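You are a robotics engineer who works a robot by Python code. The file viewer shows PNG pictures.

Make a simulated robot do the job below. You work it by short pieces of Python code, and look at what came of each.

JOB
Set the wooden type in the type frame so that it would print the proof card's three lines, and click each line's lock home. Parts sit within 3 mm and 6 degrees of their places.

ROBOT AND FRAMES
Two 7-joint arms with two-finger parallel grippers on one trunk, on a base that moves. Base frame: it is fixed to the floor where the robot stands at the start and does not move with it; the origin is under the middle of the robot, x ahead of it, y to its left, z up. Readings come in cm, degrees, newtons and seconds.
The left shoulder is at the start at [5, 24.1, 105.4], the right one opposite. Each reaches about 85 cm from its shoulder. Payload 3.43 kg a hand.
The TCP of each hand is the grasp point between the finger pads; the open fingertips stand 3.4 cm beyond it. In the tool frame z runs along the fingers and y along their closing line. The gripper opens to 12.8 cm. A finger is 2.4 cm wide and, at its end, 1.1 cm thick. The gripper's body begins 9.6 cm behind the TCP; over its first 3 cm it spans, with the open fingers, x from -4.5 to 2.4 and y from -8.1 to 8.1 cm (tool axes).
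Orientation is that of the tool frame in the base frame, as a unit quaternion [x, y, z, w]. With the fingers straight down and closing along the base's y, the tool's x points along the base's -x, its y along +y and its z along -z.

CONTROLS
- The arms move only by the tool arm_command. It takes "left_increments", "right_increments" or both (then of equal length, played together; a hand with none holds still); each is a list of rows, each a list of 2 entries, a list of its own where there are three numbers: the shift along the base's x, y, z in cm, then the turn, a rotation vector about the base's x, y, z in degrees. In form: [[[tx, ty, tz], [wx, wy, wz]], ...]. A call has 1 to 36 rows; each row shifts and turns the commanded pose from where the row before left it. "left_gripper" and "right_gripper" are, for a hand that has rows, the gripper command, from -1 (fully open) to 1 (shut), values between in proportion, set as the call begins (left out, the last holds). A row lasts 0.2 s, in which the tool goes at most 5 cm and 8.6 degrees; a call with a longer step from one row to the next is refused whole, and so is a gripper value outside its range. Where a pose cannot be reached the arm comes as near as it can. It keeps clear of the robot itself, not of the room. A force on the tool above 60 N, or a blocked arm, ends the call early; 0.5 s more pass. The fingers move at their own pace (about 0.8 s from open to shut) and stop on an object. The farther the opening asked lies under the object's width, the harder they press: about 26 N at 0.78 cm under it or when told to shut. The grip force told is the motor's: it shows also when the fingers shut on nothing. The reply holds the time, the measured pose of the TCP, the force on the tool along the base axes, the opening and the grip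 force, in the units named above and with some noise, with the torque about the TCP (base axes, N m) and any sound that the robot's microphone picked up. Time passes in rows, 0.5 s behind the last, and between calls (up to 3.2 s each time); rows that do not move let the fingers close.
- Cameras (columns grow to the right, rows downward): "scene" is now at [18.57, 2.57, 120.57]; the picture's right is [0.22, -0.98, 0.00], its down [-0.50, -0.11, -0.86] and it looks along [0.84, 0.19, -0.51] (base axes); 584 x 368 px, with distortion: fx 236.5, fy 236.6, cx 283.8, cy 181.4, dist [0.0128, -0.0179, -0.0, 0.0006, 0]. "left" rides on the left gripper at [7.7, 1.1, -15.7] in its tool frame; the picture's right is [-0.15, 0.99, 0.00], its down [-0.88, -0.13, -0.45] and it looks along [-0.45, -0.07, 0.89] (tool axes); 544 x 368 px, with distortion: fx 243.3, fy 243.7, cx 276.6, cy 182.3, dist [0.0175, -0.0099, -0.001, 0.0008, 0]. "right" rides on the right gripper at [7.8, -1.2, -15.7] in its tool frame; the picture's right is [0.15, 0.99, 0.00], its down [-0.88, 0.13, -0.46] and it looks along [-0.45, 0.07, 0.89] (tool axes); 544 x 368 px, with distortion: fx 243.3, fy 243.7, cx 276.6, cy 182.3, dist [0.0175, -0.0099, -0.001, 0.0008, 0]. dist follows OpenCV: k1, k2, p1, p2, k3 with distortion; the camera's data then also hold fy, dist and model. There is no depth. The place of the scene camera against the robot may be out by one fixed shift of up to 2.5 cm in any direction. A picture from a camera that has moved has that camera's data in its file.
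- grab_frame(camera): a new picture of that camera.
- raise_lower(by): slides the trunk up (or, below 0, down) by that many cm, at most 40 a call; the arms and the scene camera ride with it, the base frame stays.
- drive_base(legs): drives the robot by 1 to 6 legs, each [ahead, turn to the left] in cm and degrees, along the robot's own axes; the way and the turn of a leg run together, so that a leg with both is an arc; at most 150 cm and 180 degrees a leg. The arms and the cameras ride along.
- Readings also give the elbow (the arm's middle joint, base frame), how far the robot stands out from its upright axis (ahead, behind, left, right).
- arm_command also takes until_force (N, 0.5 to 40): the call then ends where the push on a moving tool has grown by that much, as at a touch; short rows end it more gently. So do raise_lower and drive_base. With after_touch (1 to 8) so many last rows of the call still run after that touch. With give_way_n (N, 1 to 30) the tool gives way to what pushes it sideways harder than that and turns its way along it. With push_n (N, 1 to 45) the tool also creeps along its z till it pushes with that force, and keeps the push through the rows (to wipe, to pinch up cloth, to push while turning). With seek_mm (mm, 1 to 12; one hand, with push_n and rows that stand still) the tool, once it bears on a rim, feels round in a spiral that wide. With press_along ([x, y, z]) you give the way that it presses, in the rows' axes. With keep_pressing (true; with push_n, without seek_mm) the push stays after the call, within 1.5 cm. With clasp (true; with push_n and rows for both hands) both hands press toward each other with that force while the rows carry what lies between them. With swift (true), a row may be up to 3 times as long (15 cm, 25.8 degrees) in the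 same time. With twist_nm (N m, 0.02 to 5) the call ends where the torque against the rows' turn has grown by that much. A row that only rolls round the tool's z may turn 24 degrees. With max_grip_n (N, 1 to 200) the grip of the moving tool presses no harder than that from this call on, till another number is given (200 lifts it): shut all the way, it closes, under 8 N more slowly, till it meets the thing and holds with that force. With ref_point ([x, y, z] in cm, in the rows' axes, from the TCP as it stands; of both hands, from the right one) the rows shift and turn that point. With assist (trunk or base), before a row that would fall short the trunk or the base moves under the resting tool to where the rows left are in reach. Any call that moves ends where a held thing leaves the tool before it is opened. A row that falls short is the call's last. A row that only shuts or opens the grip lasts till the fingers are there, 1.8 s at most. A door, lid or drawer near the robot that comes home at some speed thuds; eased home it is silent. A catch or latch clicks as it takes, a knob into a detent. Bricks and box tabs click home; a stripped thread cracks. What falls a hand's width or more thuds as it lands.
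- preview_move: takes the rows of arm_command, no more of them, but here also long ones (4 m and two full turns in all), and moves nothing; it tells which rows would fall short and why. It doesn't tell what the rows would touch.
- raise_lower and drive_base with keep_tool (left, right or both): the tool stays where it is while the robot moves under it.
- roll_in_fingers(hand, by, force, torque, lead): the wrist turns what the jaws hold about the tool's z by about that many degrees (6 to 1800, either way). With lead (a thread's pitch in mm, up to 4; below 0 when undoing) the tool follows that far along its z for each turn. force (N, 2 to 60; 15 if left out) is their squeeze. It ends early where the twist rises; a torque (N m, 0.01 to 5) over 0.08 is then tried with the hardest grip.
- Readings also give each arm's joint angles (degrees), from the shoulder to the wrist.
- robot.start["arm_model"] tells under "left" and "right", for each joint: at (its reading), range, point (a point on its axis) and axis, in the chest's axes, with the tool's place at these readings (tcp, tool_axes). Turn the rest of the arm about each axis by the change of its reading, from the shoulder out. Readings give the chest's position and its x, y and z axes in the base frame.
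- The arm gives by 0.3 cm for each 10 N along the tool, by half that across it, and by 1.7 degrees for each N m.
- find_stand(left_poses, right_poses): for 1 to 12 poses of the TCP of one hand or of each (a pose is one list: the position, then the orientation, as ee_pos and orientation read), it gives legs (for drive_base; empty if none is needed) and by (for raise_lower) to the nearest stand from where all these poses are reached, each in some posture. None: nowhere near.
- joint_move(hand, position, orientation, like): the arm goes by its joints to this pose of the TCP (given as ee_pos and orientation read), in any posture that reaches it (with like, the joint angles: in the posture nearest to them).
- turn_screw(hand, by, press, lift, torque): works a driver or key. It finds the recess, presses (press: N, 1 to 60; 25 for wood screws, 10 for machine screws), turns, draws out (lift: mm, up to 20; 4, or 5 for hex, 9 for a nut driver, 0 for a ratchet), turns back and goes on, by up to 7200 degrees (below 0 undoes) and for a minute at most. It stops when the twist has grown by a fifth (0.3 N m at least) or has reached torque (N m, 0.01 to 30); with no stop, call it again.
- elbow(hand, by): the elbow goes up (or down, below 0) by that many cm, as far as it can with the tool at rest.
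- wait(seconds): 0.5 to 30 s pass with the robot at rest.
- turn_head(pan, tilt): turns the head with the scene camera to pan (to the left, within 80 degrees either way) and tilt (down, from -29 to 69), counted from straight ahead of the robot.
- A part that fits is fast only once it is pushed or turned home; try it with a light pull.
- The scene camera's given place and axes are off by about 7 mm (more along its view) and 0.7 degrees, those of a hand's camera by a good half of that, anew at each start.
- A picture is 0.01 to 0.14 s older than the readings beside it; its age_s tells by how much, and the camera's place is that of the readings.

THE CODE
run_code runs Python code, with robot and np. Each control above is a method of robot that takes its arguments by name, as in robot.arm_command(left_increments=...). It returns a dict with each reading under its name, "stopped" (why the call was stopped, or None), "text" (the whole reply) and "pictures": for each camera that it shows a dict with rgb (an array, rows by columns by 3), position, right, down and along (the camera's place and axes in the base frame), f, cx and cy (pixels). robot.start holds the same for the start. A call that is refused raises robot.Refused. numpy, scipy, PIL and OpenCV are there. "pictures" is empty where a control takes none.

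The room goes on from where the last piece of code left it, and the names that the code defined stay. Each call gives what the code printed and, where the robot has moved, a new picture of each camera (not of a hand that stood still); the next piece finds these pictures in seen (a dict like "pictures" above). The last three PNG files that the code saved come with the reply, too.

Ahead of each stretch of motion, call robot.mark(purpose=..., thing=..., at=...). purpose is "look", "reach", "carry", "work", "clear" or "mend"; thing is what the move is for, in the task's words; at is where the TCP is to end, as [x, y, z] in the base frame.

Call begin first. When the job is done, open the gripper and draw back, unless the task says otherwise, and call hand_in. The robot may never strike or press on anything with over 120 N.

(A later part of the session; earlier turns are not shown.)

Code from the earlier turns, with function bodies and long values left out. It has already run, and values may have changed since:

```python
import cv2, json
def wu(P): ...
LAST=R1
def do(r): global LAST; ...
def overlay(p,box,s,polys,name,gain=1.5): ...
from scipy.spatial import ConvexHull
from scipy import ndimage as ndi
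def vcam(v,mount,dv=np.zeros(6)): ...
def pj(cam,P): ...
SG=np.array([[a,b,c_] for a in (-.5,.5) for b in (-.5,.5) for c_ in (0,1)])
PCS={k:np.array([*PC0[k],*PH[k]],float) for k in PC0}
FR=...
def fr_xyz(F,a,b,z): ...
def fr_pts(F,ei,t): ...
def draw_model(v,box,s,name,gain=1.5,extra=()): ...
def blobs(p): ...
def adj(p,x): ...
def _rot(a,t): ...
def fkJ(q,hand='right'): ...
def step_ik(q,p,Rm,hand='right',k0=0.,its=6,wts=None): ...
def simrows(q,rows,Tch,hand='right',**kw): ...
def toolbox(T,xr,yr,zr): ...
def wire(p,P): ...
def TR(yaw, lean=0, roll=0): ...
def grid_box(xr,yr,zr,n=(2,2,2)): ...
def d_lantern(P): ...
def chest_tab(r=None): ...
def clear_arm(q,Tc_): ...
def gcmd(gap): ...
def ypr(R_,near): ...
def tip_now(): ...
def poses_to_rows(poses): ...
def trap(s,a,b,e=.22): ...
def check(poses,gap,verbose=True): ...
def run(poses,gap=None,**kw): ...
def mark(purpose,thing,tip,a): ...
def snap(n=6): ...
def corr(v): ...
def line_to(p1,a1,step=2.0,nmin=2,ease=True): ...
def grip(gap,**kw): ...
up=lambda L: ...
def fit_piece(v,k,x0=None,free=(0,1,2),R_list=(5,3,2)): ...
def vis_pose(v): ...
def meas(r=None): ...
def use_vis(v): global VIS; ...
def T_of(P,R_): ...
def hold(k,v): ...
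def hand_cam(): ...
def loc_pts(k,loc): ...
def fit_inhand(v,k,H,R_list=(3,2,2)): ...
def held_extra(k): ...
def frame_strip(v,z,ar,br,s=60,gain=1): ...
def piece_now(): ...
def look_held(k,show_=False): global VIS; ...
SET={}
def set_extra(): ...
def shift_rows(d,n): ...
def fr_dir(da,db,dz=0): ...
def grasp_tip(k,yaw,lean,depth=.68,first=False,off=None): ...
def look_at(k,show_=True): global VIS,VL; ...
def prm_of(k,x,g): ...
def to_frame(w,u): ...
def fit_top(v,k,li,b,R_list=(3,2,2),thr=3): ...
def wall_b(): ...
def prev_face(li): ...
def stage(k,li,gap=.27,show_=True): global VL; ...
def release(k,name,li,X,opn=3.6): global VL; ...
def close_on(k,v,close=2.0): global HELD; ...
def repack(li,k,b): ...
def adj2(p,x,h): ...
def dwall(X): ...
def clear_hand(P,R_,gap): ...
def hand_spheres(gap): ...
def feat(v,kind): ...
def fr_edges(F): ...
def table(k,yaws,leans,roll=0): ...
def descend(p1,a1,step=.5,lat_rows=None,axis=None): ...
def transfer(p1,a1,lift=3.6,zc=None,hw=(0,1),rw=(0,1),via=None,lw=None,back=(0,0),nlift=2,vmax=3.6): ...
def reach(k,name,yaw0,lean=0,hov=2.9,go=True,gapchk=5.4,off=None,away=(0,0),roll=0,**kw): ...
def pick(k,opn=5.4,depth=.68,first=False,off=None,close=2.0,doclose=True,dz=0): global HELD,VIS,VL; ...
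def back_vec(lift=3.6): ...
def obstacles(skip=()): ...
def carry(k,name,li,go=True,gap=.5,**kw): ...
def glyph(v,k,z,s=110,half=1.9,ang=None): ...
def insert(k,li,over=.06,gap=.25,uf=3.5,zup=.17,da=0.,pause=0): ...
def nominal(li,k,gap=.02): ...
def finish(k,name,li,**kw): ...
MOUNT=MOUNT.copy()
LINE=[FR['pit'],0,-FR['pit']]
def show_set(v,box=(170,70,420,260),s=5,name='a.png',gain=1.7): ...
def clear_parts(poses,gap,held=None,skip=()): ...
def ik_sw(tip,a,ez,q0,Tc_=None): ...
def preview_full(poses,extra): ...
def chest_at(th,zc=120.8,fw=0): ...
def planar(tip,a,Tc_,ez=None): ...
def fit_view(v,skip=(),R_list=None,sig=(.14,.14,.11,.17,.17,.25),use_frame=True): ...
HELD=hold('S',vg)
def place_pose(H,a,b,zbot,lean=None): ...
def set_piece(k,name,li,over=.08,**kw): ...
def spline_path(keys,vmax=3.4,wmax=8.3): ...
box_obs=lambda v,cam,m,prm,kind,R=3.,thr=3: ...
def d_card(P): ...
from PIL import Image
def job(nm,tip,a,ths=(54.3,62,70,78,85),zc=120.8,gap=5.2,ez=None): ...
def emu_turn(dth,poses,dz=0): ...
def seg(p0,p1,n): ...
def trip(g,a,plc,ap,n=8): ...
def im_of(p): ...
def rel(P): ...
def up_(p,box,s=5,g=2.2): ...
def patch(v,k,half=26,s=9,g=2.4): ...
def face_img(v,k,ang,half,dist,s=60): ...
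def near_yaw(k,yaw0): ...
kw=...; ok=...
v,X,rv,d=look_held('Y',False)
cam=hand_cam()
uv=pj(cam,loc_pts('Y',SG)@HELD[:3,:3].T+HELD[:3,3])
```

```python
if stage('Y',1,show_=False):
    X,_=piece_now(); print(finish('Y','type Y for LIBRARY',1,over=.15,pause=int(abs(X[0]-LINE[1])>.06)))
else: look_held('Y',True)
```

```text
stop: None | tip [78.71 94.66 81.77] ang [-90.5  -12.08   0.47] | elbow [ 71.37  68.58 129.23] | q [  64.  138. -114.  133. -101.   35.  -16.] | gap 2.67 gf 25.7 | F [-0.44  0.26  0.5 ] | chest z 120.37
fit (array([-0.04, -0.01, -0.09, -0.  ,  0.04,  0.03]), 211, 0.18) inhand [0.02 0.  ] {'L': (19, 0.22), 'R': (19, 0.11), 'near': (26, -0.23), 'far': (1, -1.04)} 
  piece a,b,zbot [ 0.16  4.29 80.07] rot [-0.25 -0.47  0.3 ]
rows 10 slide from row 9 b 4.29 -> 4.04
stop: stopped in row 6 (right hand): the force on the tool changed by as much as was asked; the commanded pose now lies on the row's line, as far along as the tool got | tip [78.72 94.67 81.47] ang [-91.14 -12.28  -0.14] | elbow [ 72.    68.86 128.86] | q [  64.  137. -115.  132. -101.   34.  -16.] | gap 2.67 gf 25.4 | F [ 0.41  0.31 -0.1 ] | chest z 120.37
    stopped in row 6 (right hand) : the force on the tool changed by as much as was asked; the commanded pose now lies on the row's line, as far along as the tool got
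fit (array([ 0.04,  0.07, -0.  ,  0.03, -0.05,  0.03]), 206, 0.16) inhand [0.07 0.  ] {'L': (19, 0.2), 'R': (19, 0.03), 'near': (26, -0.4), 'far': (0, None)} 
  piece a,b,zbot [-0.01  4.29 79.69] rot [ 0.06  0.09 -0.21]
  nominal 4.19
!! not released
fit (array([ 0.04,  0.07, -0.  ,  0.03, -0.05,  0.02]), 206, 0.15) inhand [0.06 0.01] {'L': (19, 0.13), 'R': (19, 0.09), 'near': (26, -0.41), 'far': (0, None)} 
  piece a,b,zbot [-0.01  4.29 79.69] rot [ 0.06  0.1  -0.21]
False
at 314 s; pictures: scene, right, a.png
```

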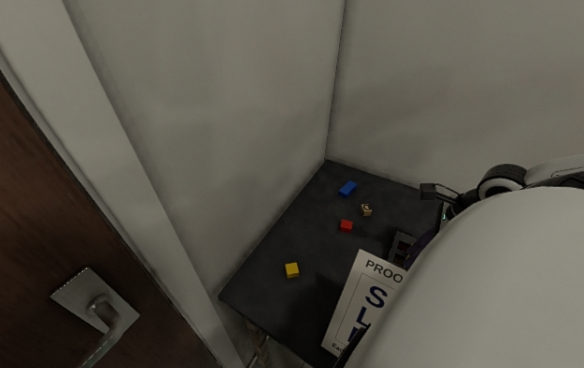

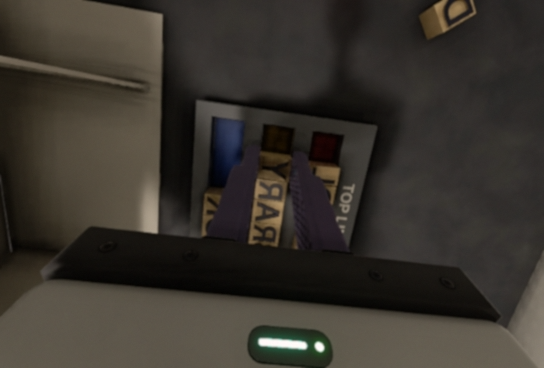

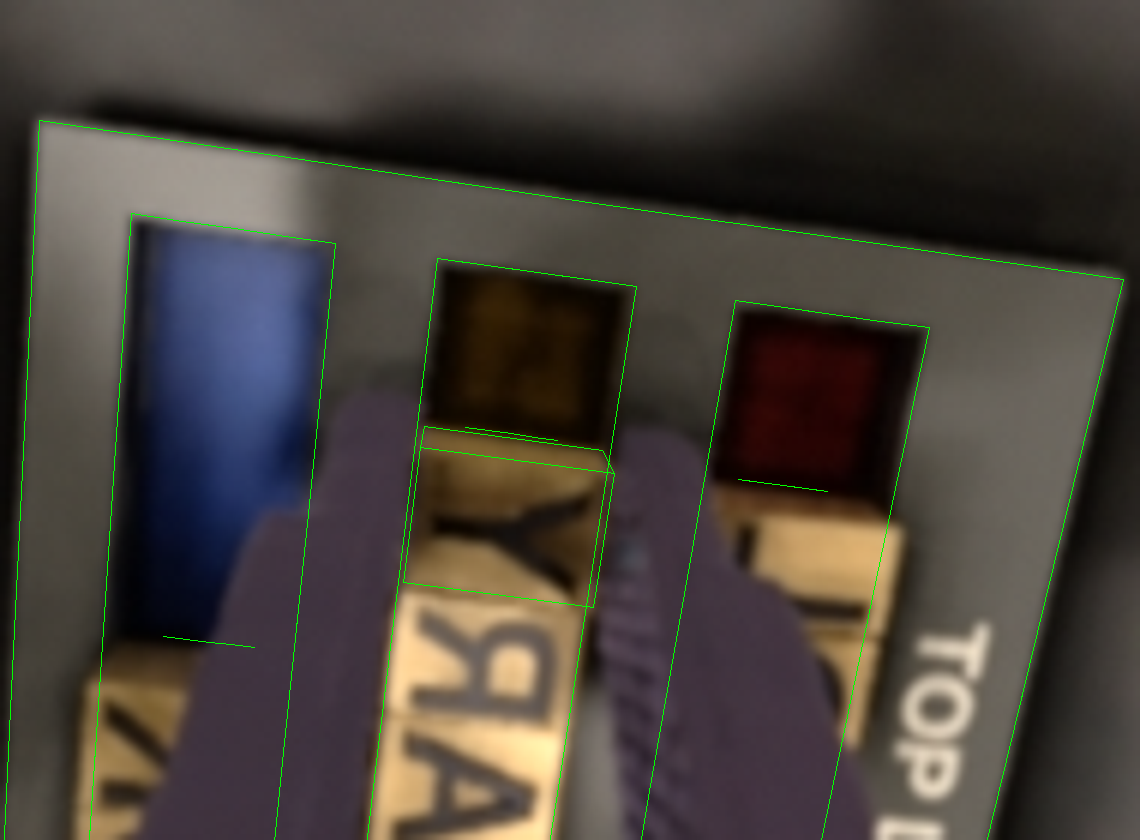

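```python
print(finish('Y','type Y for LIBRARY',1,over=.15))
```

```text
rows 7 slide from row 6 b 4.29 -> 4.04
stop: stopped in row 3 (right hand): the force on the tool changed by as much as was asked; the commanded pose now lies on the row's line, as far along as the tool got | tip [78.67 94.68 81.51] ang [-90.91 -12.24  -0.  ] | elbow [ 71.78  68.94 129.14] | q [  64.  137. -115.  132. -102.   34.  -15.] | gap 2.67 gf 25.6 | F [0.61 0.39 0.3 ] | chest z 120.37
    stopped in row 3 (right hand) : the force on the tool changed by as much as was asked; the commanded pose now lies on the row's line, as far along as the tool got
fit (array([-0.01, -0.05,  0.09, -0.02, -0.04,  0.03]), 209, 0.19) inhand [0.06 0.01] {'L': (19, 0.11), 'R': (19, 0.02), 'near': (26, -0.42), 'far': (0, None)} 
  piece a,b,zbot [-0.05  4.3  79.72] rot [ 0.11 -0.03 -0.14]
  nominal 4.19
on the rim, off by -0.05
rows 8 slide from row 7 b 4.3 -> 4.04
stop: None | tip [78.62 94.44 80.78] ang [-90.8  -12.11  -0.29] | elbow [ 72.16  68.99 128.76] | q [  64.  136. -116.  131. -102.   33.  -16.] | gap 2.67 gf 25.8 | F [-0.76  0.8  -0.1 ] | chest z 120.37
fit (array([-0.04,  0.03, -0.09,  0.01,  0.02,  0.1 ]), 206, 0.14) inhand [0.05 0.  ] {'L': (19, 0.15), 'R': (19, 0.0), 'near': (26, -0.4), 'far': (0, None)} 
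  piece a,b,zbot [ 0.04  4.12 78.98] rot [0.01 0.21 0.17]
  nominal 4.19
grip: stop None tip [78.68 94.52 80.63] [-90.69 -12.36  -0.3 ] gap 3.63 gf 0.1 F [-0.09  0.35 -0.3 ]
    left_mean force : [0.11, 0.11, -0.01]
    right_mean force : [-1.07, 1.09, 0.7]
tip read [78.68 94.52 80.63] [-90.69 -12.36  -0.3 ] seen [78.62 94.48 80.6 ] [-90.62 -12.35  -0.24]
True
at 319 s; pictures: scene, right, a.png
```

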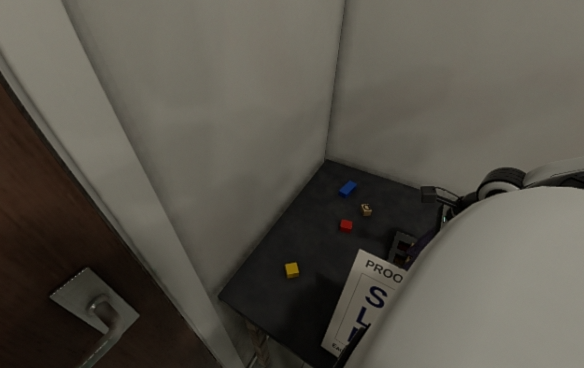

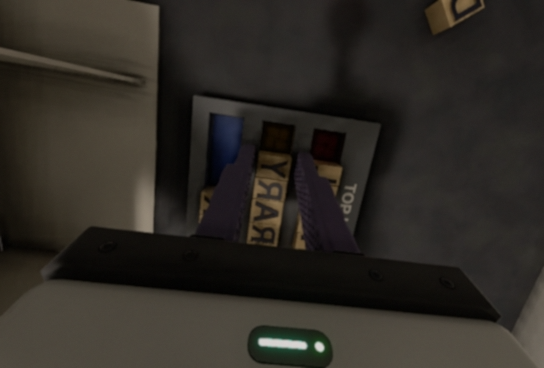

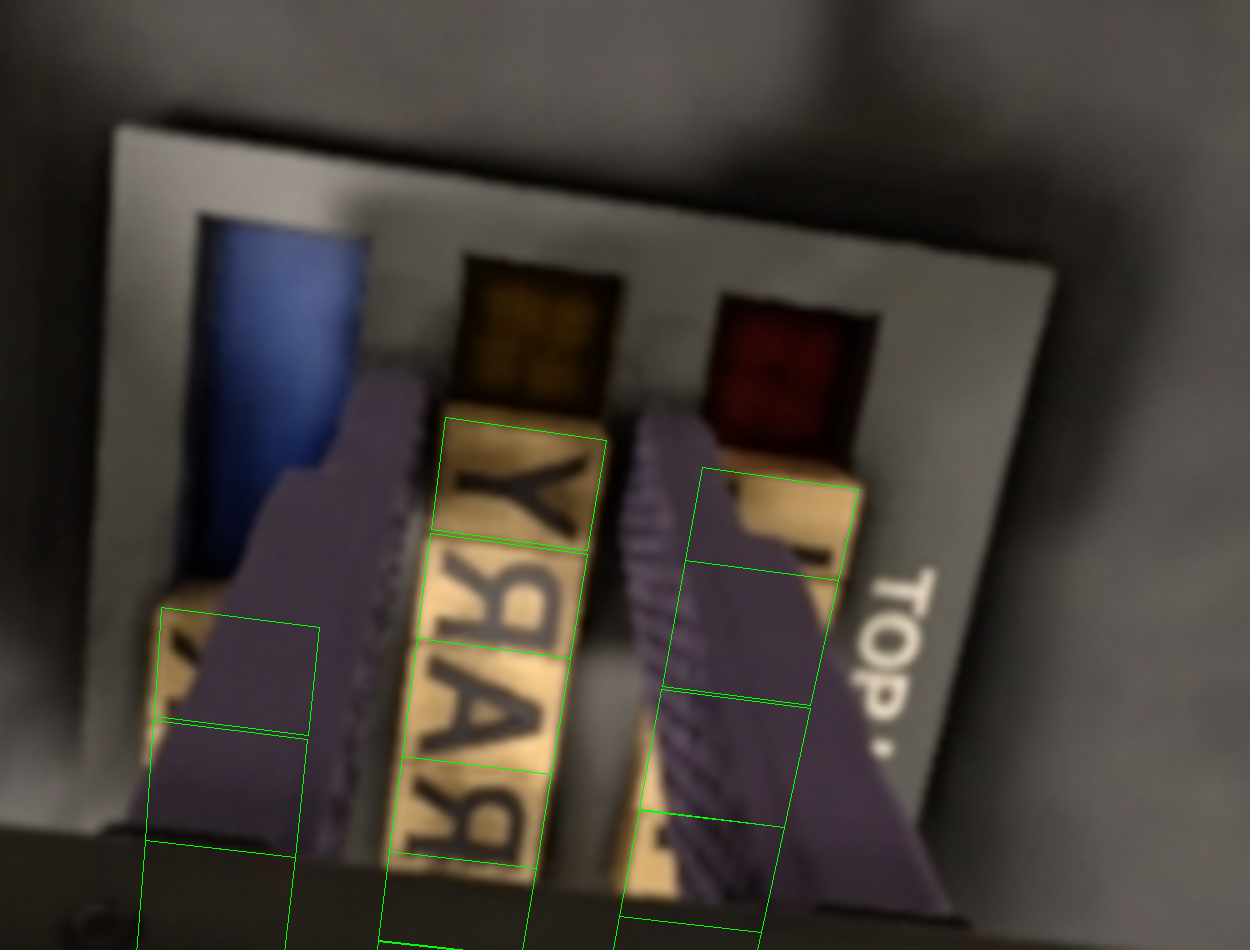

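```python
v=snap(10); v['extra']=set_extra(); fit_view(v)
def ends(v,li,b0,zs,sg,kind,aw=(-1,1)):
    cam=vcam(v,MOUNT,v['dv']); F=feat(v,kind); aa=LINE[li]+np.linspace(*aw,12); bb=b0+np.arange(-.5,.51,.02); A_,B_=np.meshgrid(aa,bb); uv=pj(cam,fr_xyz(FR,A_,B_,zs))
    prof=ndi.map_coordinates(F,[uv[...,1],uv[...,0]],order=3).mean(1); g=sg*np.gradient(prof); i=g.argmax(); return round(float(bb[i]),2),round(float(g[i]*50))
for li in range(3): print('groove end',li,ends(v,li,7.85,FR['zt'],1,'wood' if li!=1 else 'blue'))
print('Y',fit_top(v,'Y',1,SET['Y'][1]),'L2',ends(v,0,4.87,FR['zf']+2.06,-1,'wood',(.2,1.2)),'K',ends(v,2,1.09,FR['zf']+2.06,-1,'wood',(-1.3,-.7)))
img,aa,bb=frame_strip(v,FR['zt'],(-8,9),(-1,10),70,1.9); Image.fromarray(np.clip(img,0,255).astype(np.uint8)).save('a.png')
print([prev_face(i) for i in range(3)])
reach('red','red lock',-76,lean=0,go=False,gapchk=5.2,off=0,back=tuple(np.array(back_vec())*.3),zc=84.6,hw=(0,.95),rw=(0,.9))
```

```text
groove end 0 (7.79, 160)
groove end 1 (7.79, 60)
groove end 2 (7.81, 193)
Y {'left': (5.37, 158), 'right': (3.12, 16)} L2 (4.93, 248) K (1.09, 93)
[np.float64(4.873746542987241), np.float64(5.112894141914), np.float64(1.0854275684132693)]
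11 rows {'wall': (9.4, 10), 'card': (7.1, 0), 'lant': (19.6, 1), 'awall': (14.0, 10), 'acard': (12.4, 0), 'alant': (12.9, 0), '-err': (-0.0, 10)} q_end [ 58.  99. -84. 113. -96.  65.  -7.] elbow [ 83.3   84.37 122.03] | every row is in reach
  at grip (9.4, 10) (7.1, 0) every row is in reach
at 319 s; pictures: scene, a.png
```

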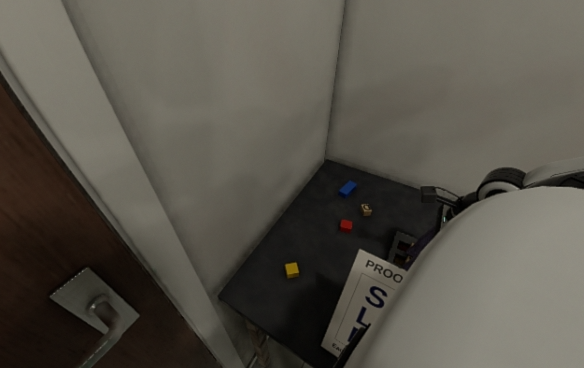

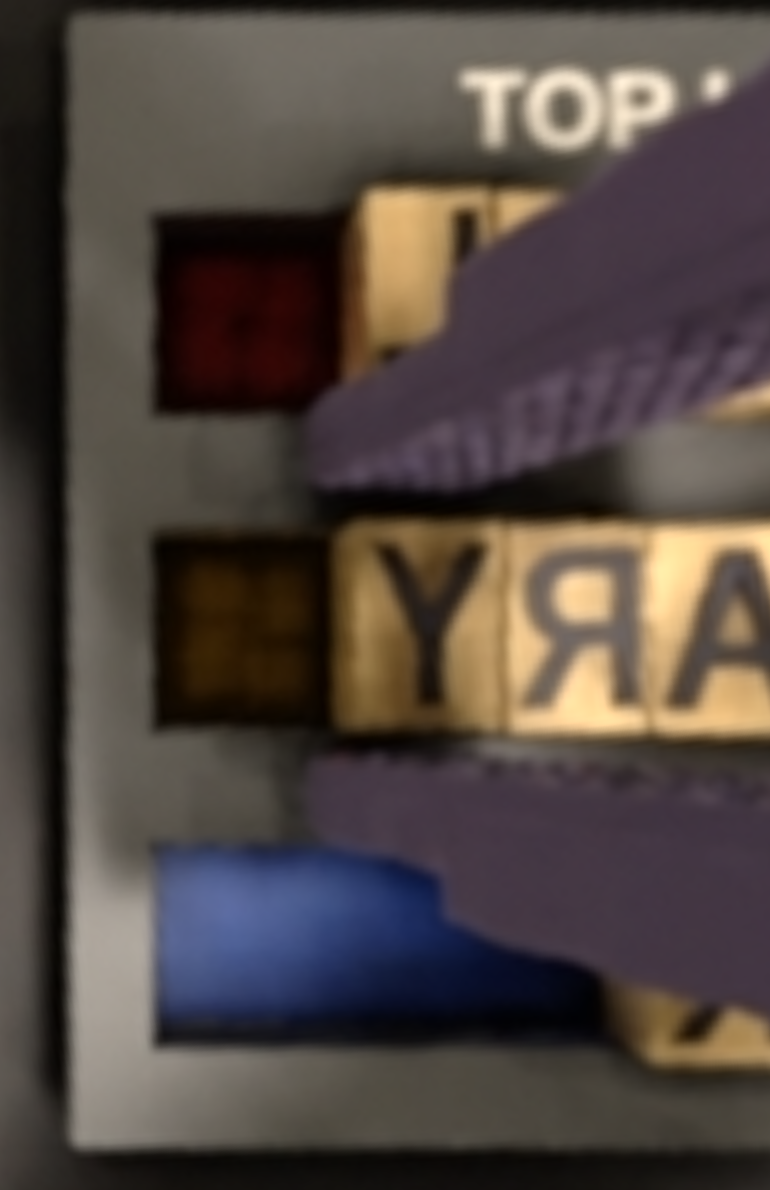

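```python
ok=reach('red','red lock',-76,lean=0,go=True,gapchk=5.2,off=0,back=tuple(np.array(back_vec())*.3),zc=84.6,hw=(0,.95),rw=(0,.9),vmax=3.2); print(ok)
```

```text
12 rows {'wall': (9.4, 11), 'card': (7.1, 0), 'lant': (19.6, 1), 'awall': (14.0, 11), 'acard': (12.4, 0), 'alant': (12.9, 0), '-err': (-0.0, 11)} q_end [ 59.  99. -84. 113. -96.  65.  -7.] elbow [ 83.3   84.37 122.02] | every row is in reach
  at grip (9.4, 11) (7.1, 0) every row is in reach
stop: None | tip [ 82.39 111.56  82.02] ang [-76.73   0.2   -0.11] | elbow [ 83.3   84.83 122.43] | q [ 51.  99. -78. 113. -95.  64.  -7.] | gap 3.63 gf 0.0 | F [-0.6  -0.53 -0.7 ] | chest z 120.23
tip read [ 82.39 111.56  82.02] [-76.73   0.2   -0.11] seen [ 82.47 111.49  81.97] [-76.68   0.23  -0.06]
fit (array([ 0.06, -0.02, -0.03, -0.  ,  0.  ,  0.  ]), 138, 0.08) | piece red [ 82.48 111.47  13.33   2.8 ] (63, 0.07) was [ 82.44 111.45  13.4    2.81]
True
at 322 s; pictures: scene, right, a.png
```

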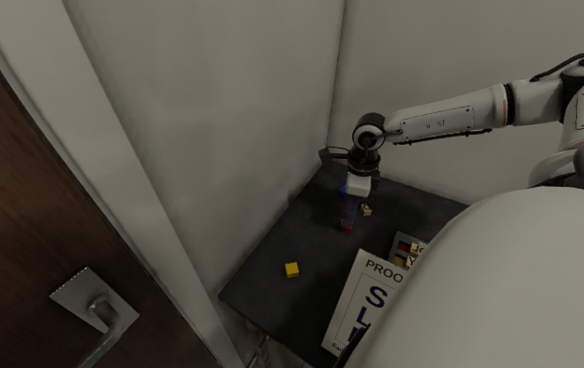

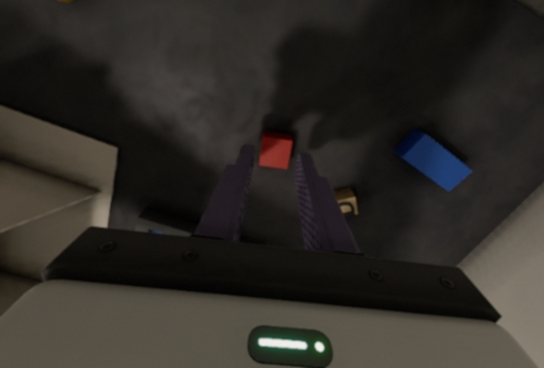

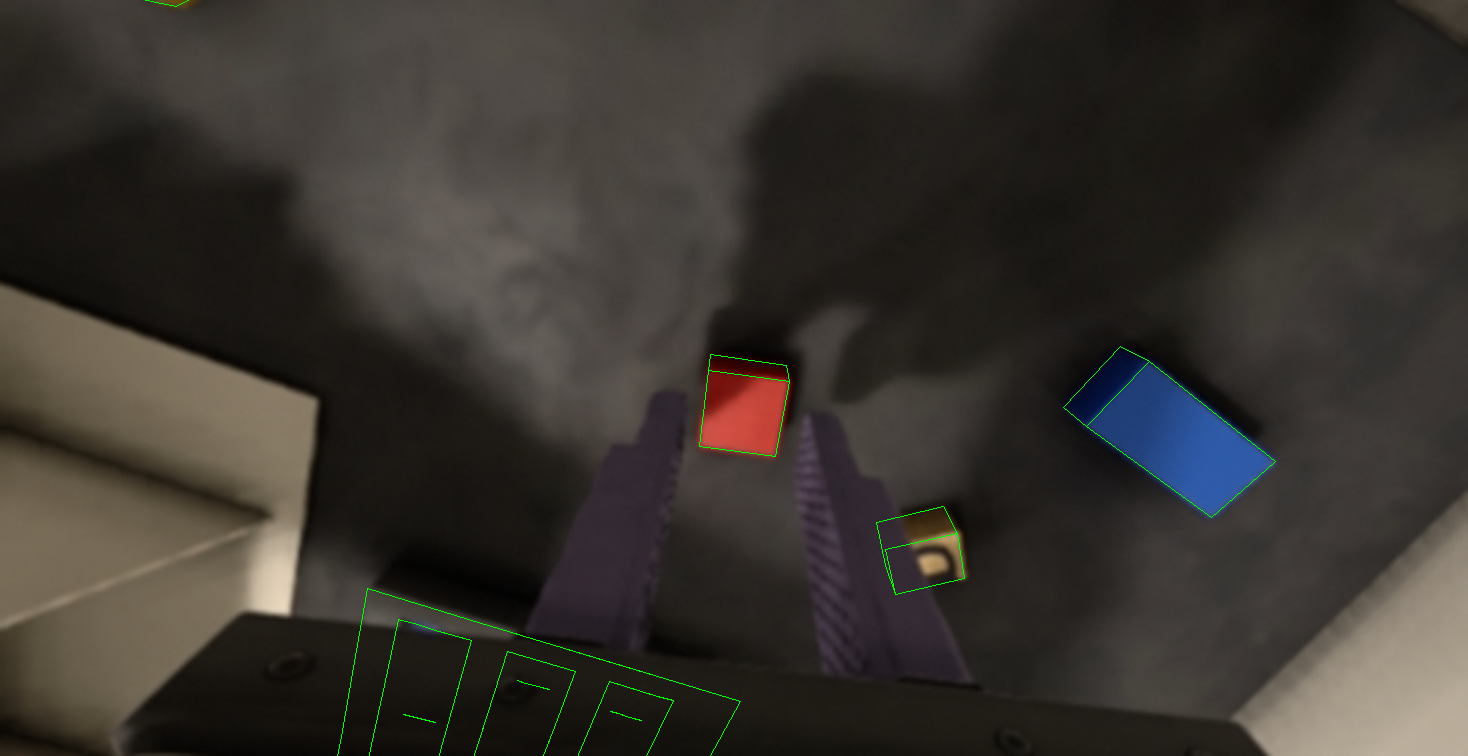

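```python
ok=pick('red',opn=5.2,depth=.48,off=0); print(ok)
```

```text
stop: None | tip [ 82.35 111.39  79.39] ang [-76.73   0.2   -0.11] | elbow [ 83.88  85.4  121.63] | q [ 49.  97. -80. 111. -98.  60.  -6.] | gap 5.23 gf 0.0 | F [1.03 0.56 0.9 ] | chest z 120.23
tip read [ 82.35 111.39  79.39] [-76.73   0.2   -0.11] seen [ 82.47 111.45  79.32] [-76.59   0.22  -0.07]
fit (array([ 0.17,  0.13,  0.01,  0.07, -0.09,  0.07]), 157, 0.09) | piece [ 82.49 111.46  13.3    2.82] (91, 0.07) | want tip [ 82.47 111.47  79.33]
grip: stop None tip [ 82.36 111.37  79.42] [-76.73   0.11   0.46] gap 2.7 gf 25.5 F [-0.57  1.17 -0.3 ]
    left_mean force : [-0.11, -0.34, 0.21]
    right_mean force : [-0.02, 0.06, 0.13]
tip read [ 82.36 111.37  79.42] [-76.73   0.11   0.46] seen [ 82.37 111.42  79.37] [-76.73   0.14   0.45]
held [0.02 0.   4.69] inhand [ 0.   -0.04] {'L': (31, 0.56), 'R': (31, -0.18), 'near': (28, -0.54), 'far': (28, -0.42)}
True
at 325 s; pictures: scene, right, a.png, b.png
```

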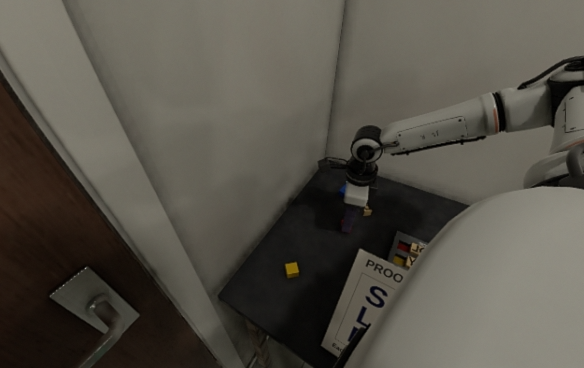

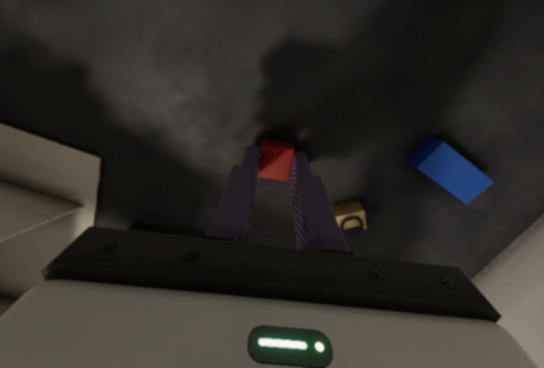

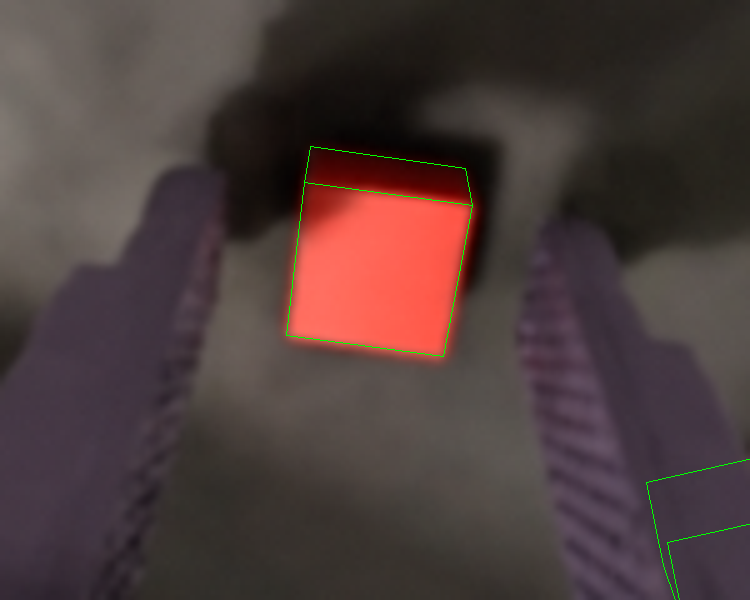

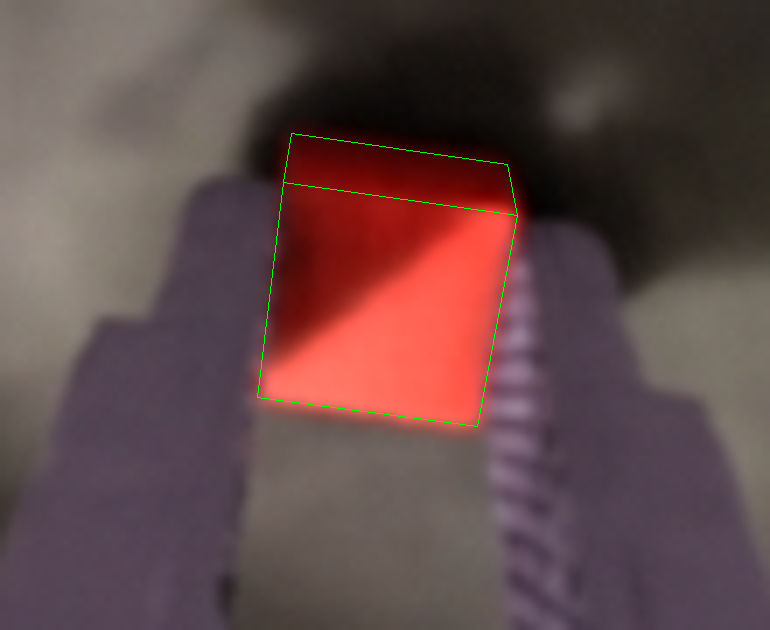

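```python
def stage_lock(k,li,face,gap0=.25,uf=3,zup=.25):
    X,_=piece_now(); half=PCS[k][3]/2
    tip,a=place_pose(HELD,LINE[li],face+gap0+half,FR['zt']+zup); poses=descend(tip,a,step=.3)
    n=max(2,int(np.ceil(gap0/.09))); poses+=[(tip+fr_dir(0,-gap0*(i+1)/n),a) for i in range(n)]
    r=run(poses,until_force=uf); v,X,rv,d=look_held(k,True); global VL; VL=v
    print('  right face %.2f left end %.2f'%(X[1]-half,X[1]+half)); return X
ok=carry('red','red lock',0,vmax=3.0,zc=84.4,lift=3.4); print(ok)
X,rv=piece_now()
if (not LAST['stopped']) and LAST['right_finger_gap']>2.6 and abs(X[0]-4.5)<.4 and abs(X[1]-6.78)<.3: stage_lock('red',0,4.9)
```

```text
11 rows {'wall': (9.4, 0), 'card': (11.9, 4), 'lant': (27.7, 10), 'awall': (14.1, 0), 'acard': (15.5, 0), 'alant': (17.6, 10), '-err': (-0.0, 10)} q_end [ 50. 124. -94. 124. -93.  47.  -9.] elbow [ 77.61  75.49 130.15] | every row is in reach
  parts (0.5, 'L2', 10)
stop: None | tip [83.14 96.58 82.37] ang [-90.39  -0.05  -0.47] | elbow [ 77.53  75.37 129.81] | q [ 52. 124. -95. 124. -92.  48. -10.] | gap 2.7 gf 25.1 | F [ 0.74 -0.52  0.  ] | chest z 120.32
fit (array([ 0.01,  0.1 , -0.06,  0.02,  0.05,  0.03]), 208, 0.16) inhand [ 0.05 -0.04] {'L': (31, 0.8), 'R': (31, -0.15), 'near': (28, -0.48), 'far': (28, -0.51)} 
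  piece a,b,zbot [ 4.42  6.79 81.1 ] rot [-0.06  0.45  0.53]
True
stop: None | tip [83.17 96.17 81.5 ] ang [-91.15  -0.29  -0.14] | elbow [ 77.54  75.2  129.33] | q [ 53. 123. -98. 123. -95.  46.  -8.] | gap 2.7 gf 25.5 | F [-0.5   0.04  0.  ] | chest z 120.64
fit (array([-0.01,  0.02,  0.07, -0.06,  0.05, -0.08]), 191, 0.13) inhand [ 0.04 -0.04] {'L': (31, 0.83), 'R': (31, -0.16), 'near': (28, -0.31), 'far': (28, -0.4)} 
  piece a,b,zbot [ 4.59  6.36 80.08] rot [ 0.31  0.1  -0.29]
  right face 4.96 left end 7.77
at 330 s; pictures: scene, right, a.png
```

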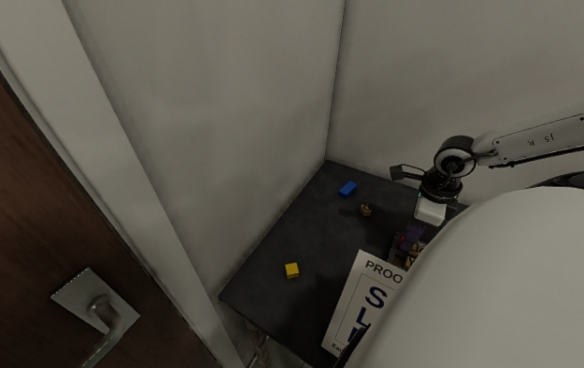

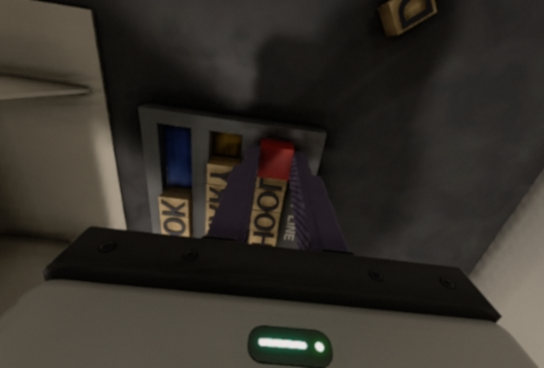

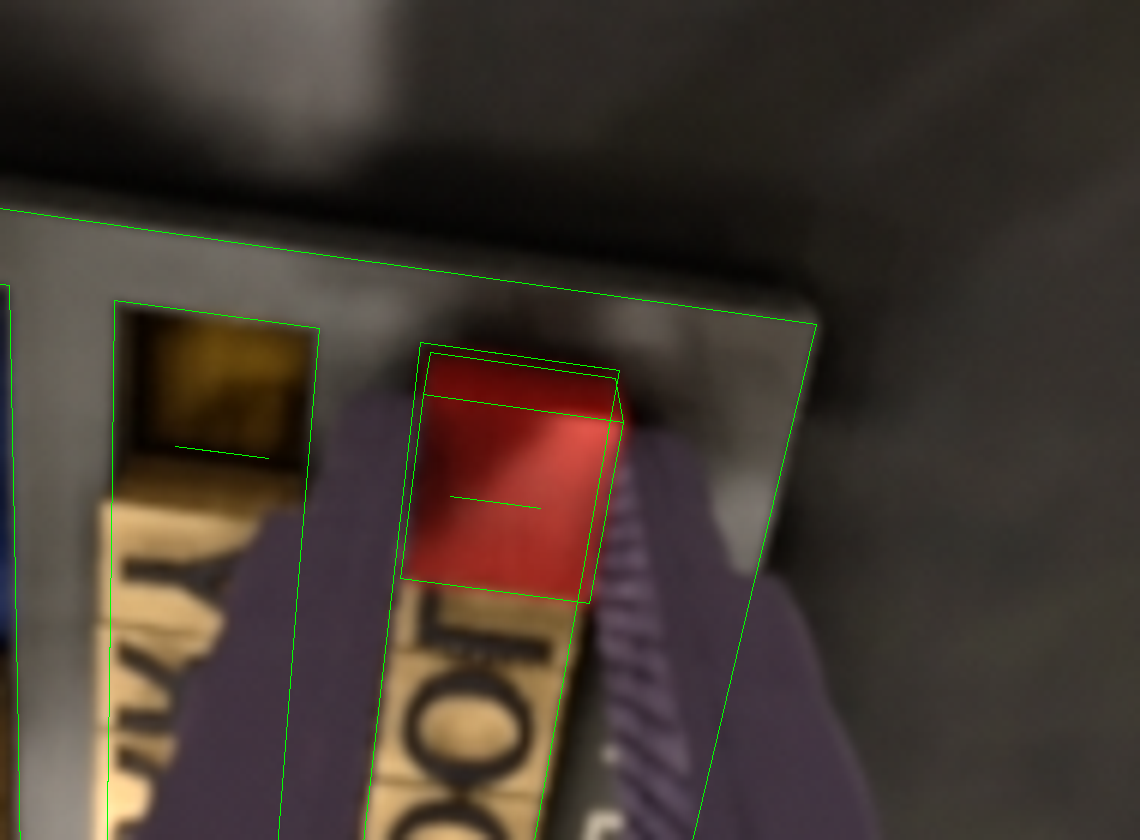

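```python
def sounds(r):
    for ln in r['text'].split('\n'):
        if any(w in ln.lower() for w in ('sound','click','heard','micro','thud')): print('   >>',ln)
def insert_lock(k,li,face,uf=4,pause=1,zend=-.1,da=0.,step=.17):
    half=PCS[k][3]/2; tip,a=place_pose(HELD,LINE[li]+da,face+half,FR['zf']+zend); poses=descend(tip,a,step=step,lat_rows=1)
    if pause: t0,_=tip_now(); poses=[(np.r_[poses[0][0][:2],t0[2]+.02],a)]*pause+poses
    print('rows',len(poses)); r=run(poses,until_force=uf); sounds(r); v,X,rv,d=look_held(k,True); global VL; VL=v
    print('  right face %.2f left end %.2f  over floor %.2f'%(X[1]-half,X[1]+half,X[2]-FR['zf'])); return X
t,a=place_pose(HELD,4.5,6.35,FR['zf']); mark('work','red lock',t,a)
X=insert_lock('red',0,4.93,pause=2)
```

```text
rows 12
stop: stopped in row 7 (right hand): the force on the tool changed by as much as was asked; the commanded pose now lies on the row's line, as far along as the tool got | tip [83.09 96.25 81.24] ang [-91.15   0.23   0.28] | elbow [ 78.05  75.38 129.22] | q [ 53. 122. -98. 123. -96.  46.  -7.] | gap 2.7 gf 25.3 | F [ 0.78 -0.02  0.  ] | chest z 120.64
    stopped in row 7 (right hand) : the force on the tool changed by as much as was asked; the commanded pose now lies on the row's line, as far along as the tool got
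fit (array([-0.04,  0.08,  0.  , -0.03,  0.06,  0.  ]), 190, 0.16) inhand [ 0.01 -0.04] {'L': (31, 0.73), 'R': (31, -0.06), 'near': (28, 0.08), 'far': (28, 0.1)} 
  piece a,b,zbot [ 4.49  6.35 79.82] rot [-0.02 -0.25 -0.24]
  right face 4.94 left end 7.75  over floor 1.04
at 332 s; pictures: scene, a.png
```

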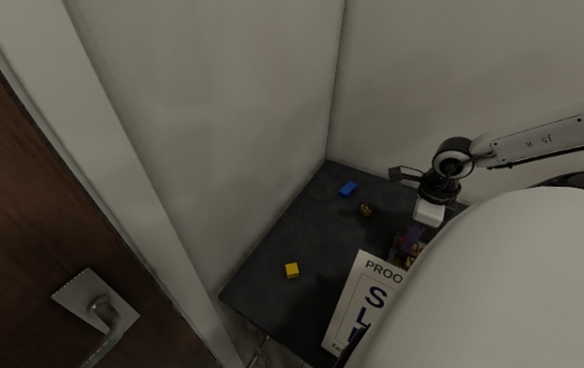

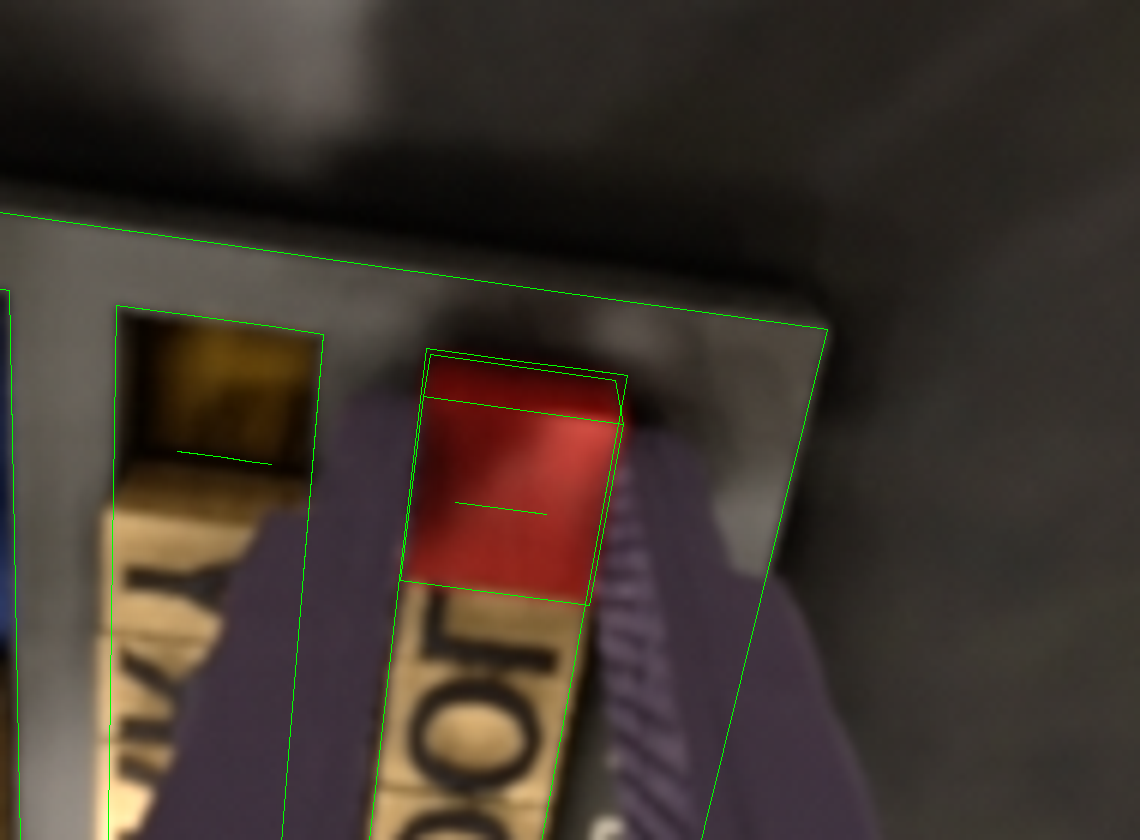

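```python
print(LAST['right_torque'],LAST['right_force'])
v=snap(24); v['extra']=held_extra('red')+set_extra(); print(fit_view(v,R_list=(4,2.5,2)))
def enh(a,g=.45,hi=140): return np.clip(255*(np.clip(a,0,255)/hi)**g,0,255).astype(np.uint8)
img,aa,bb=frame_strip(v,FR['zt'],(-2.5,7.5),(3.2,9.6),130); I=enh(img).copy()
def line_b(I,b,a0,a1,col=(0,255,0)): x=int((bb[0]-b)*130); cv2.line(I,(x,int((aa[0]-a0)*130)),(x,int((aa[0]-a1)*130)),col,1)
def line_a(I,a,b0,b1,col=(0,255,0)): y=int((aa[0]-a)*130); cv2.line(I,(int((bb[0]-b0)*130),y),(int((bb[0]-b1)*130),y),col,1)
for a0,a1 in ((6.2,7),(2,2.8),(-2.3,-1.6)): line_b(I,7.84,a0,a1)
for a_ in (5.94,3.06,1.44,-1.44): line_a(I,a_,8.1,8.8)
Image.fromarray(I).save('a.png')
cam=vcam(v,MOUNT,v['dv'])
for li in (0,1):
    aa_=LINE[li]+np.linspace(-1,1,12); bb_=np.arange(7.2,8.5,.05); A_,B_=np.meshgrid(aa_,bb_); uv=pj(cam,fr_xyz(FR,A_,B_,FR['zt']))
    print(li); print(np.c_[bb_,np.stack([ndi.map_coordinates(v['rgb'][...,c_],[uv[...,1],uv[...,0]],order=3).mean(1) for c_ in range(3)],1)].round(2)[::1].tolist())
```

```text
[-0.04, 0.01, 0.0] [0.5, -0.6, 0.0]
(array([-0.04,  0.08,  0.  , -0.03,  0.06,  0.  ]), 190, 0.15)
0
[[7.2, 63.53, 9.66, 6.97], [7.25, 59.4, 7.33, 4.96], [7.3, 56.13, 6.13, 4.05], [7.35, 53.54, 5.77, 3.92], [7.4, 51.14, 5.65, 3.99], [7.45, 48.56, 5.41, 3.94], [7.5, 45.7, 5.04, 3.76], [7.55, 42.5, 4.67, 3.53], [7.6, 38.91, 4.28, 3.27], [7.65, 34.87, 3.84, 2.94], [7.7, 30.42, 3.43, 2.59], [7.75, 25.79, 3.21, 2.39], [7.8, 21.3, 3.26, 2.43], [7.85, 17.2, 3.53, 2.65], [7.9, 13.91, 4.08, 3.12], [7.95, 11.84, 4.98, 3.92], [8.0, 11.11, 6.21, 5.0], [8.05, 11.54, 7.71, 6.26], [8.1, 12.81, 9.43, 7.71], [8.15, 14.64, 11.36, 9.38], [8.2, 16.64, 13.29, 11.1], [8.25, 18.41, 14.95, 12.57], [8.3, 19.77, 16.18, 13.64], [8.35, 20.72, 17.05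, 14.38], [8.4, 21.49, 17.75, 14.98], [8.45, 22.33, 18.48, 15.64]]
1
[[7.2, 43.03, 28.89, 5.23], [7.25, 43.03, 28.88, 5.16], [7.3, 42.64, 28.58, 5.07], [7.35, 41.96, 28.12, 5.05], [7.4, 40.95, 27.39, 4.97], [7.45, 39.56, 26.33, 4.73], [7.5, 37.98, 25.12, 4.48], [7.55, 36.35, 23.96, 4.38], [7.6, 34.75, 22.91, 4.56], [7.65, 33.55, 22.42, 5.57], [7.7, 33.73, 23.54, 8.54], [7.75, 36.27, 27.26, 14.38], [7.8, 40.95, 33.28, 22.61], [7.85, 46.39, 40.06, 31.4], [7.9, 50.97, 45.78, 38.76], [7.95, 53.72, 49.39, 43.57], [8.0, 54.74, 51.04, 45.94], [8.05, 54.76, 51.47, 46.76], [8.1, 54.5, 51.45, 46.9], [8.15, 54.31, 51.4, 46.88], [8.2, 54.25, 51.38, 46.89], [8.25, 54.25, 51.36, 46.9], [8.3, 54.27, 51.37, 46.92], [8.35, 54.37, 51.48, 47.01], [8.4, 54.54, 51.64, 47.2], [8.45, 54.74, 51.8, 47.4]]
at 332 s; pictures: a.png
```

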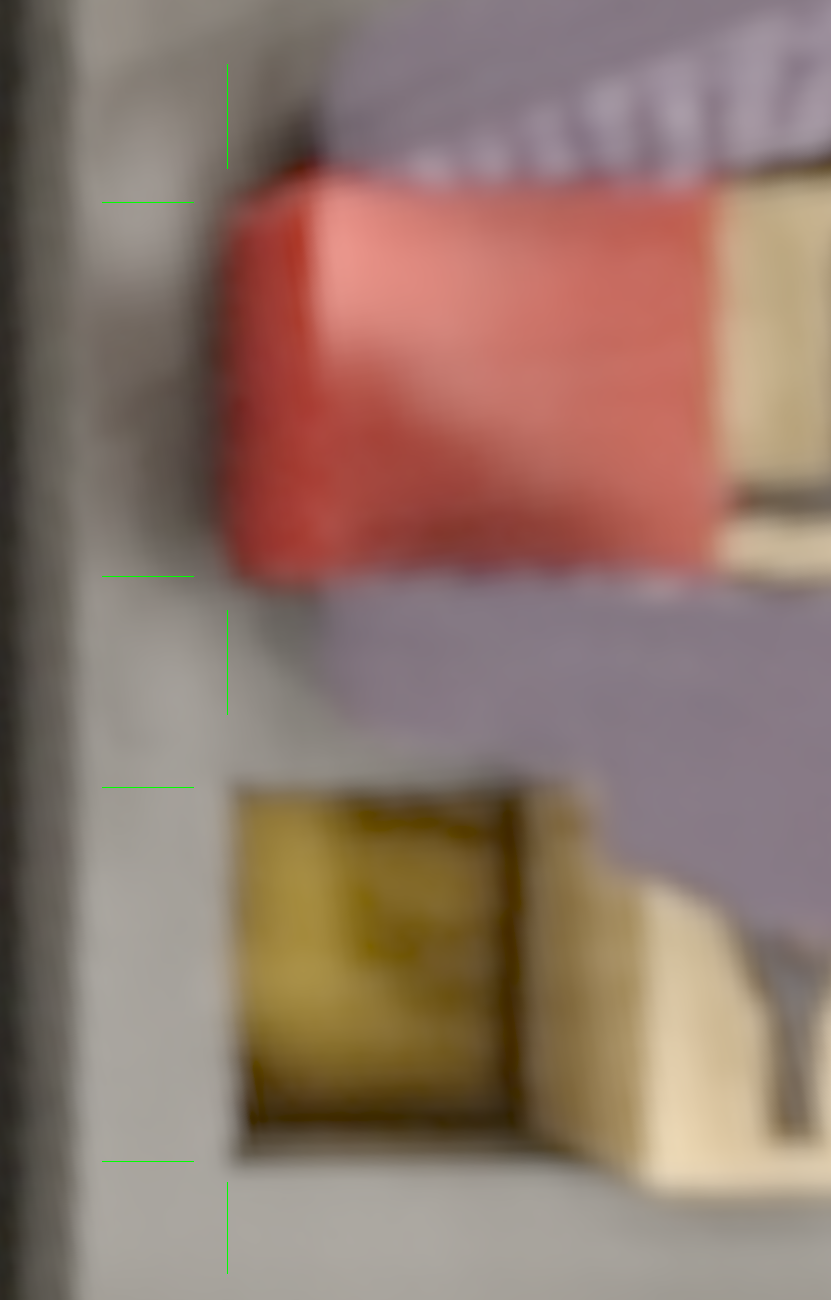

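```python
VIS=(LAST,vis_pose(v)); X=insert_lock('red',0,4.91,pause=1,da=.045)
```

```text
rows 9
stop: stopped in row 9 (right hand): the force on the tool changed by as much as was asked; the commanded pose now lies on the row's line, as far along as the tool got | tip [83.31 96.14 80.28] ang [-90.64  -0.01   0.62] | elbow [ 78.28  75.67 128.87] | q [  52.  121. -100.  123.  -98.   44.   -6.] | gap 2.7 gf 25.6 | F [-1.2 -0.  -1.9] | chest z 120.64
    heard : snap
    stopped in row 9 (right hand) : the force on the tool changed by as much as was asked; the commanded pose now lies on the row's line, as far along as the tool got
   >> heard: snap
fit (array([-0.06,  0.02, -0.01, -0.04,  0.05,  0.05]), 192, 0.17) inhand [ 0.06 -0.05] {'L': (29, 0.79), 'R': (29, -0.03), 'near': (0, None), 'far': (28, -0.41)} 
  piece a,b,zbot [ 4.54  6.33 78.92] rot [-0.14 -0.57  0.27]
  right face 4.93 left end 7.74  over floor 0.14
at 334 s; pictures: scene, right, a.png
```

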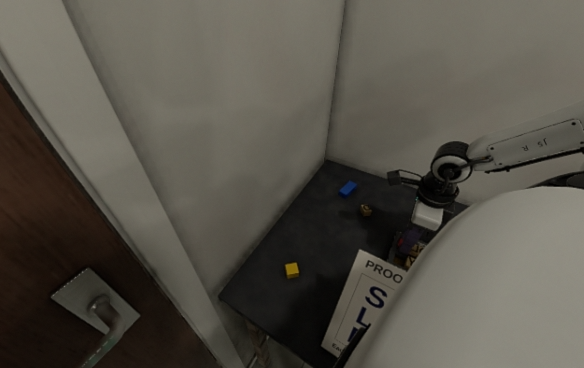

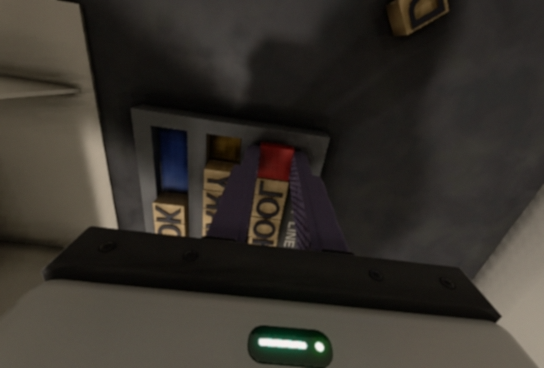

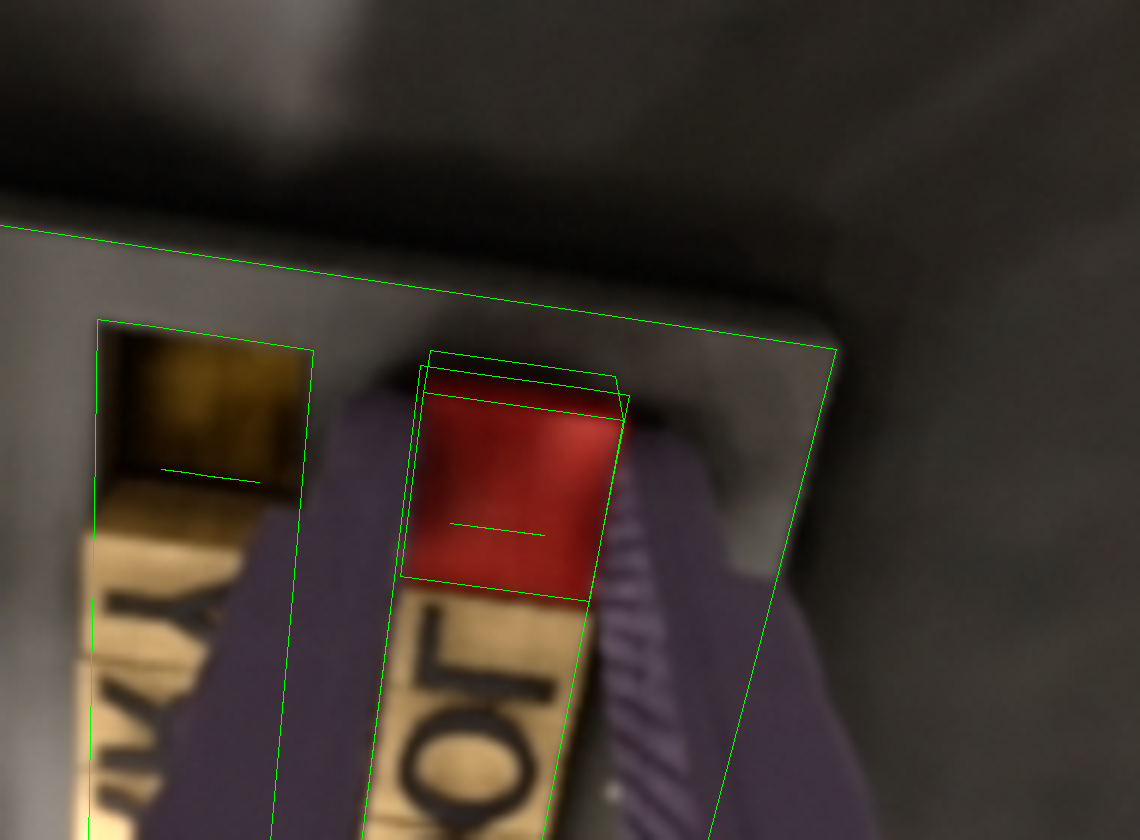

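```python
def raw(rows,**kw):
    r=do(robot.arm_command(right_increments=rows,**kw)); t,a=tip_now()
    print('stop:',(r['stopped'] or '')[:40],'| tip',t,a,'| gap',r['right_finger_gap'],'gf',r['right_grasp_force'],'| F',wu(r['right_force']),'mean',r.get('right_mean force')); sounds(r); return r
r=raw(up([-.1,-.1,-.08,-.07,-.05,-.05]),until_force=9); v,X,rv,d=look_held('red')
```

```text
stop: stopped in row 6 (right hand): the force | tip [83.3  96.13 80.28] [-90.54   0.23   0.28] | gap 2.7 gf 25.1 | F [-1.45 -0.58  0.  ] mean None
fit (array([-0.01,  0.05,  0.02, -0.03,  0.03,  0.11]), 191, 0.16) inhand [ 0.06 -0.04] {'L': (29, 0.76), 'R': (30, -0.05), 'near': (0, None), 'far': (28, -0.41)} 
  piece a,b,zbot [ 4.53  6.34 78.92] rot [-0.15 -0.32  0.25]
at 336 s; pictures: scene
```

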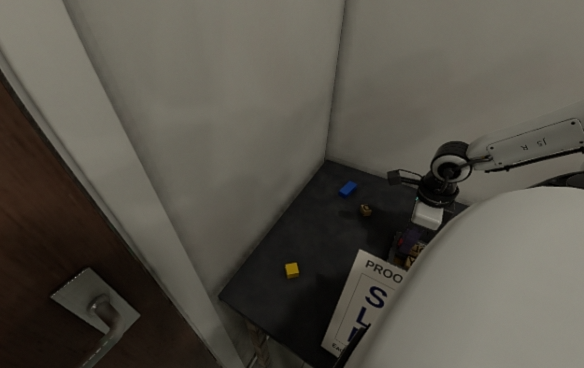

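```python
r=raw(up([.05,.05,.04,.04,.04,.04]),until_force=3); v,X,rv,d=look_held('red')
```

```text
stop: stopped in row 4 (right hand): the force | tip [83.29 96.13 80.28] [-90.54   0.19   0.17] | gap 2.7 gf 25.4 | F [-1.2  -1.21 -0.8 ] mean None
fit (array([-0.02,  0.05,  0.02, -0.03,  0.02,  0.12]), 190, 0.17) inhand [ 0.06 -0.04] {'L': (29, 0.87), 'R': (30, -0.05), 'near': (0, None), 'far': (28, -0.41)} 
  piece a,b,zbot [ 4.53  6.33 78.92] rot [-0.17 -0.32  0.24]
at 337 s; pictures: scene
```

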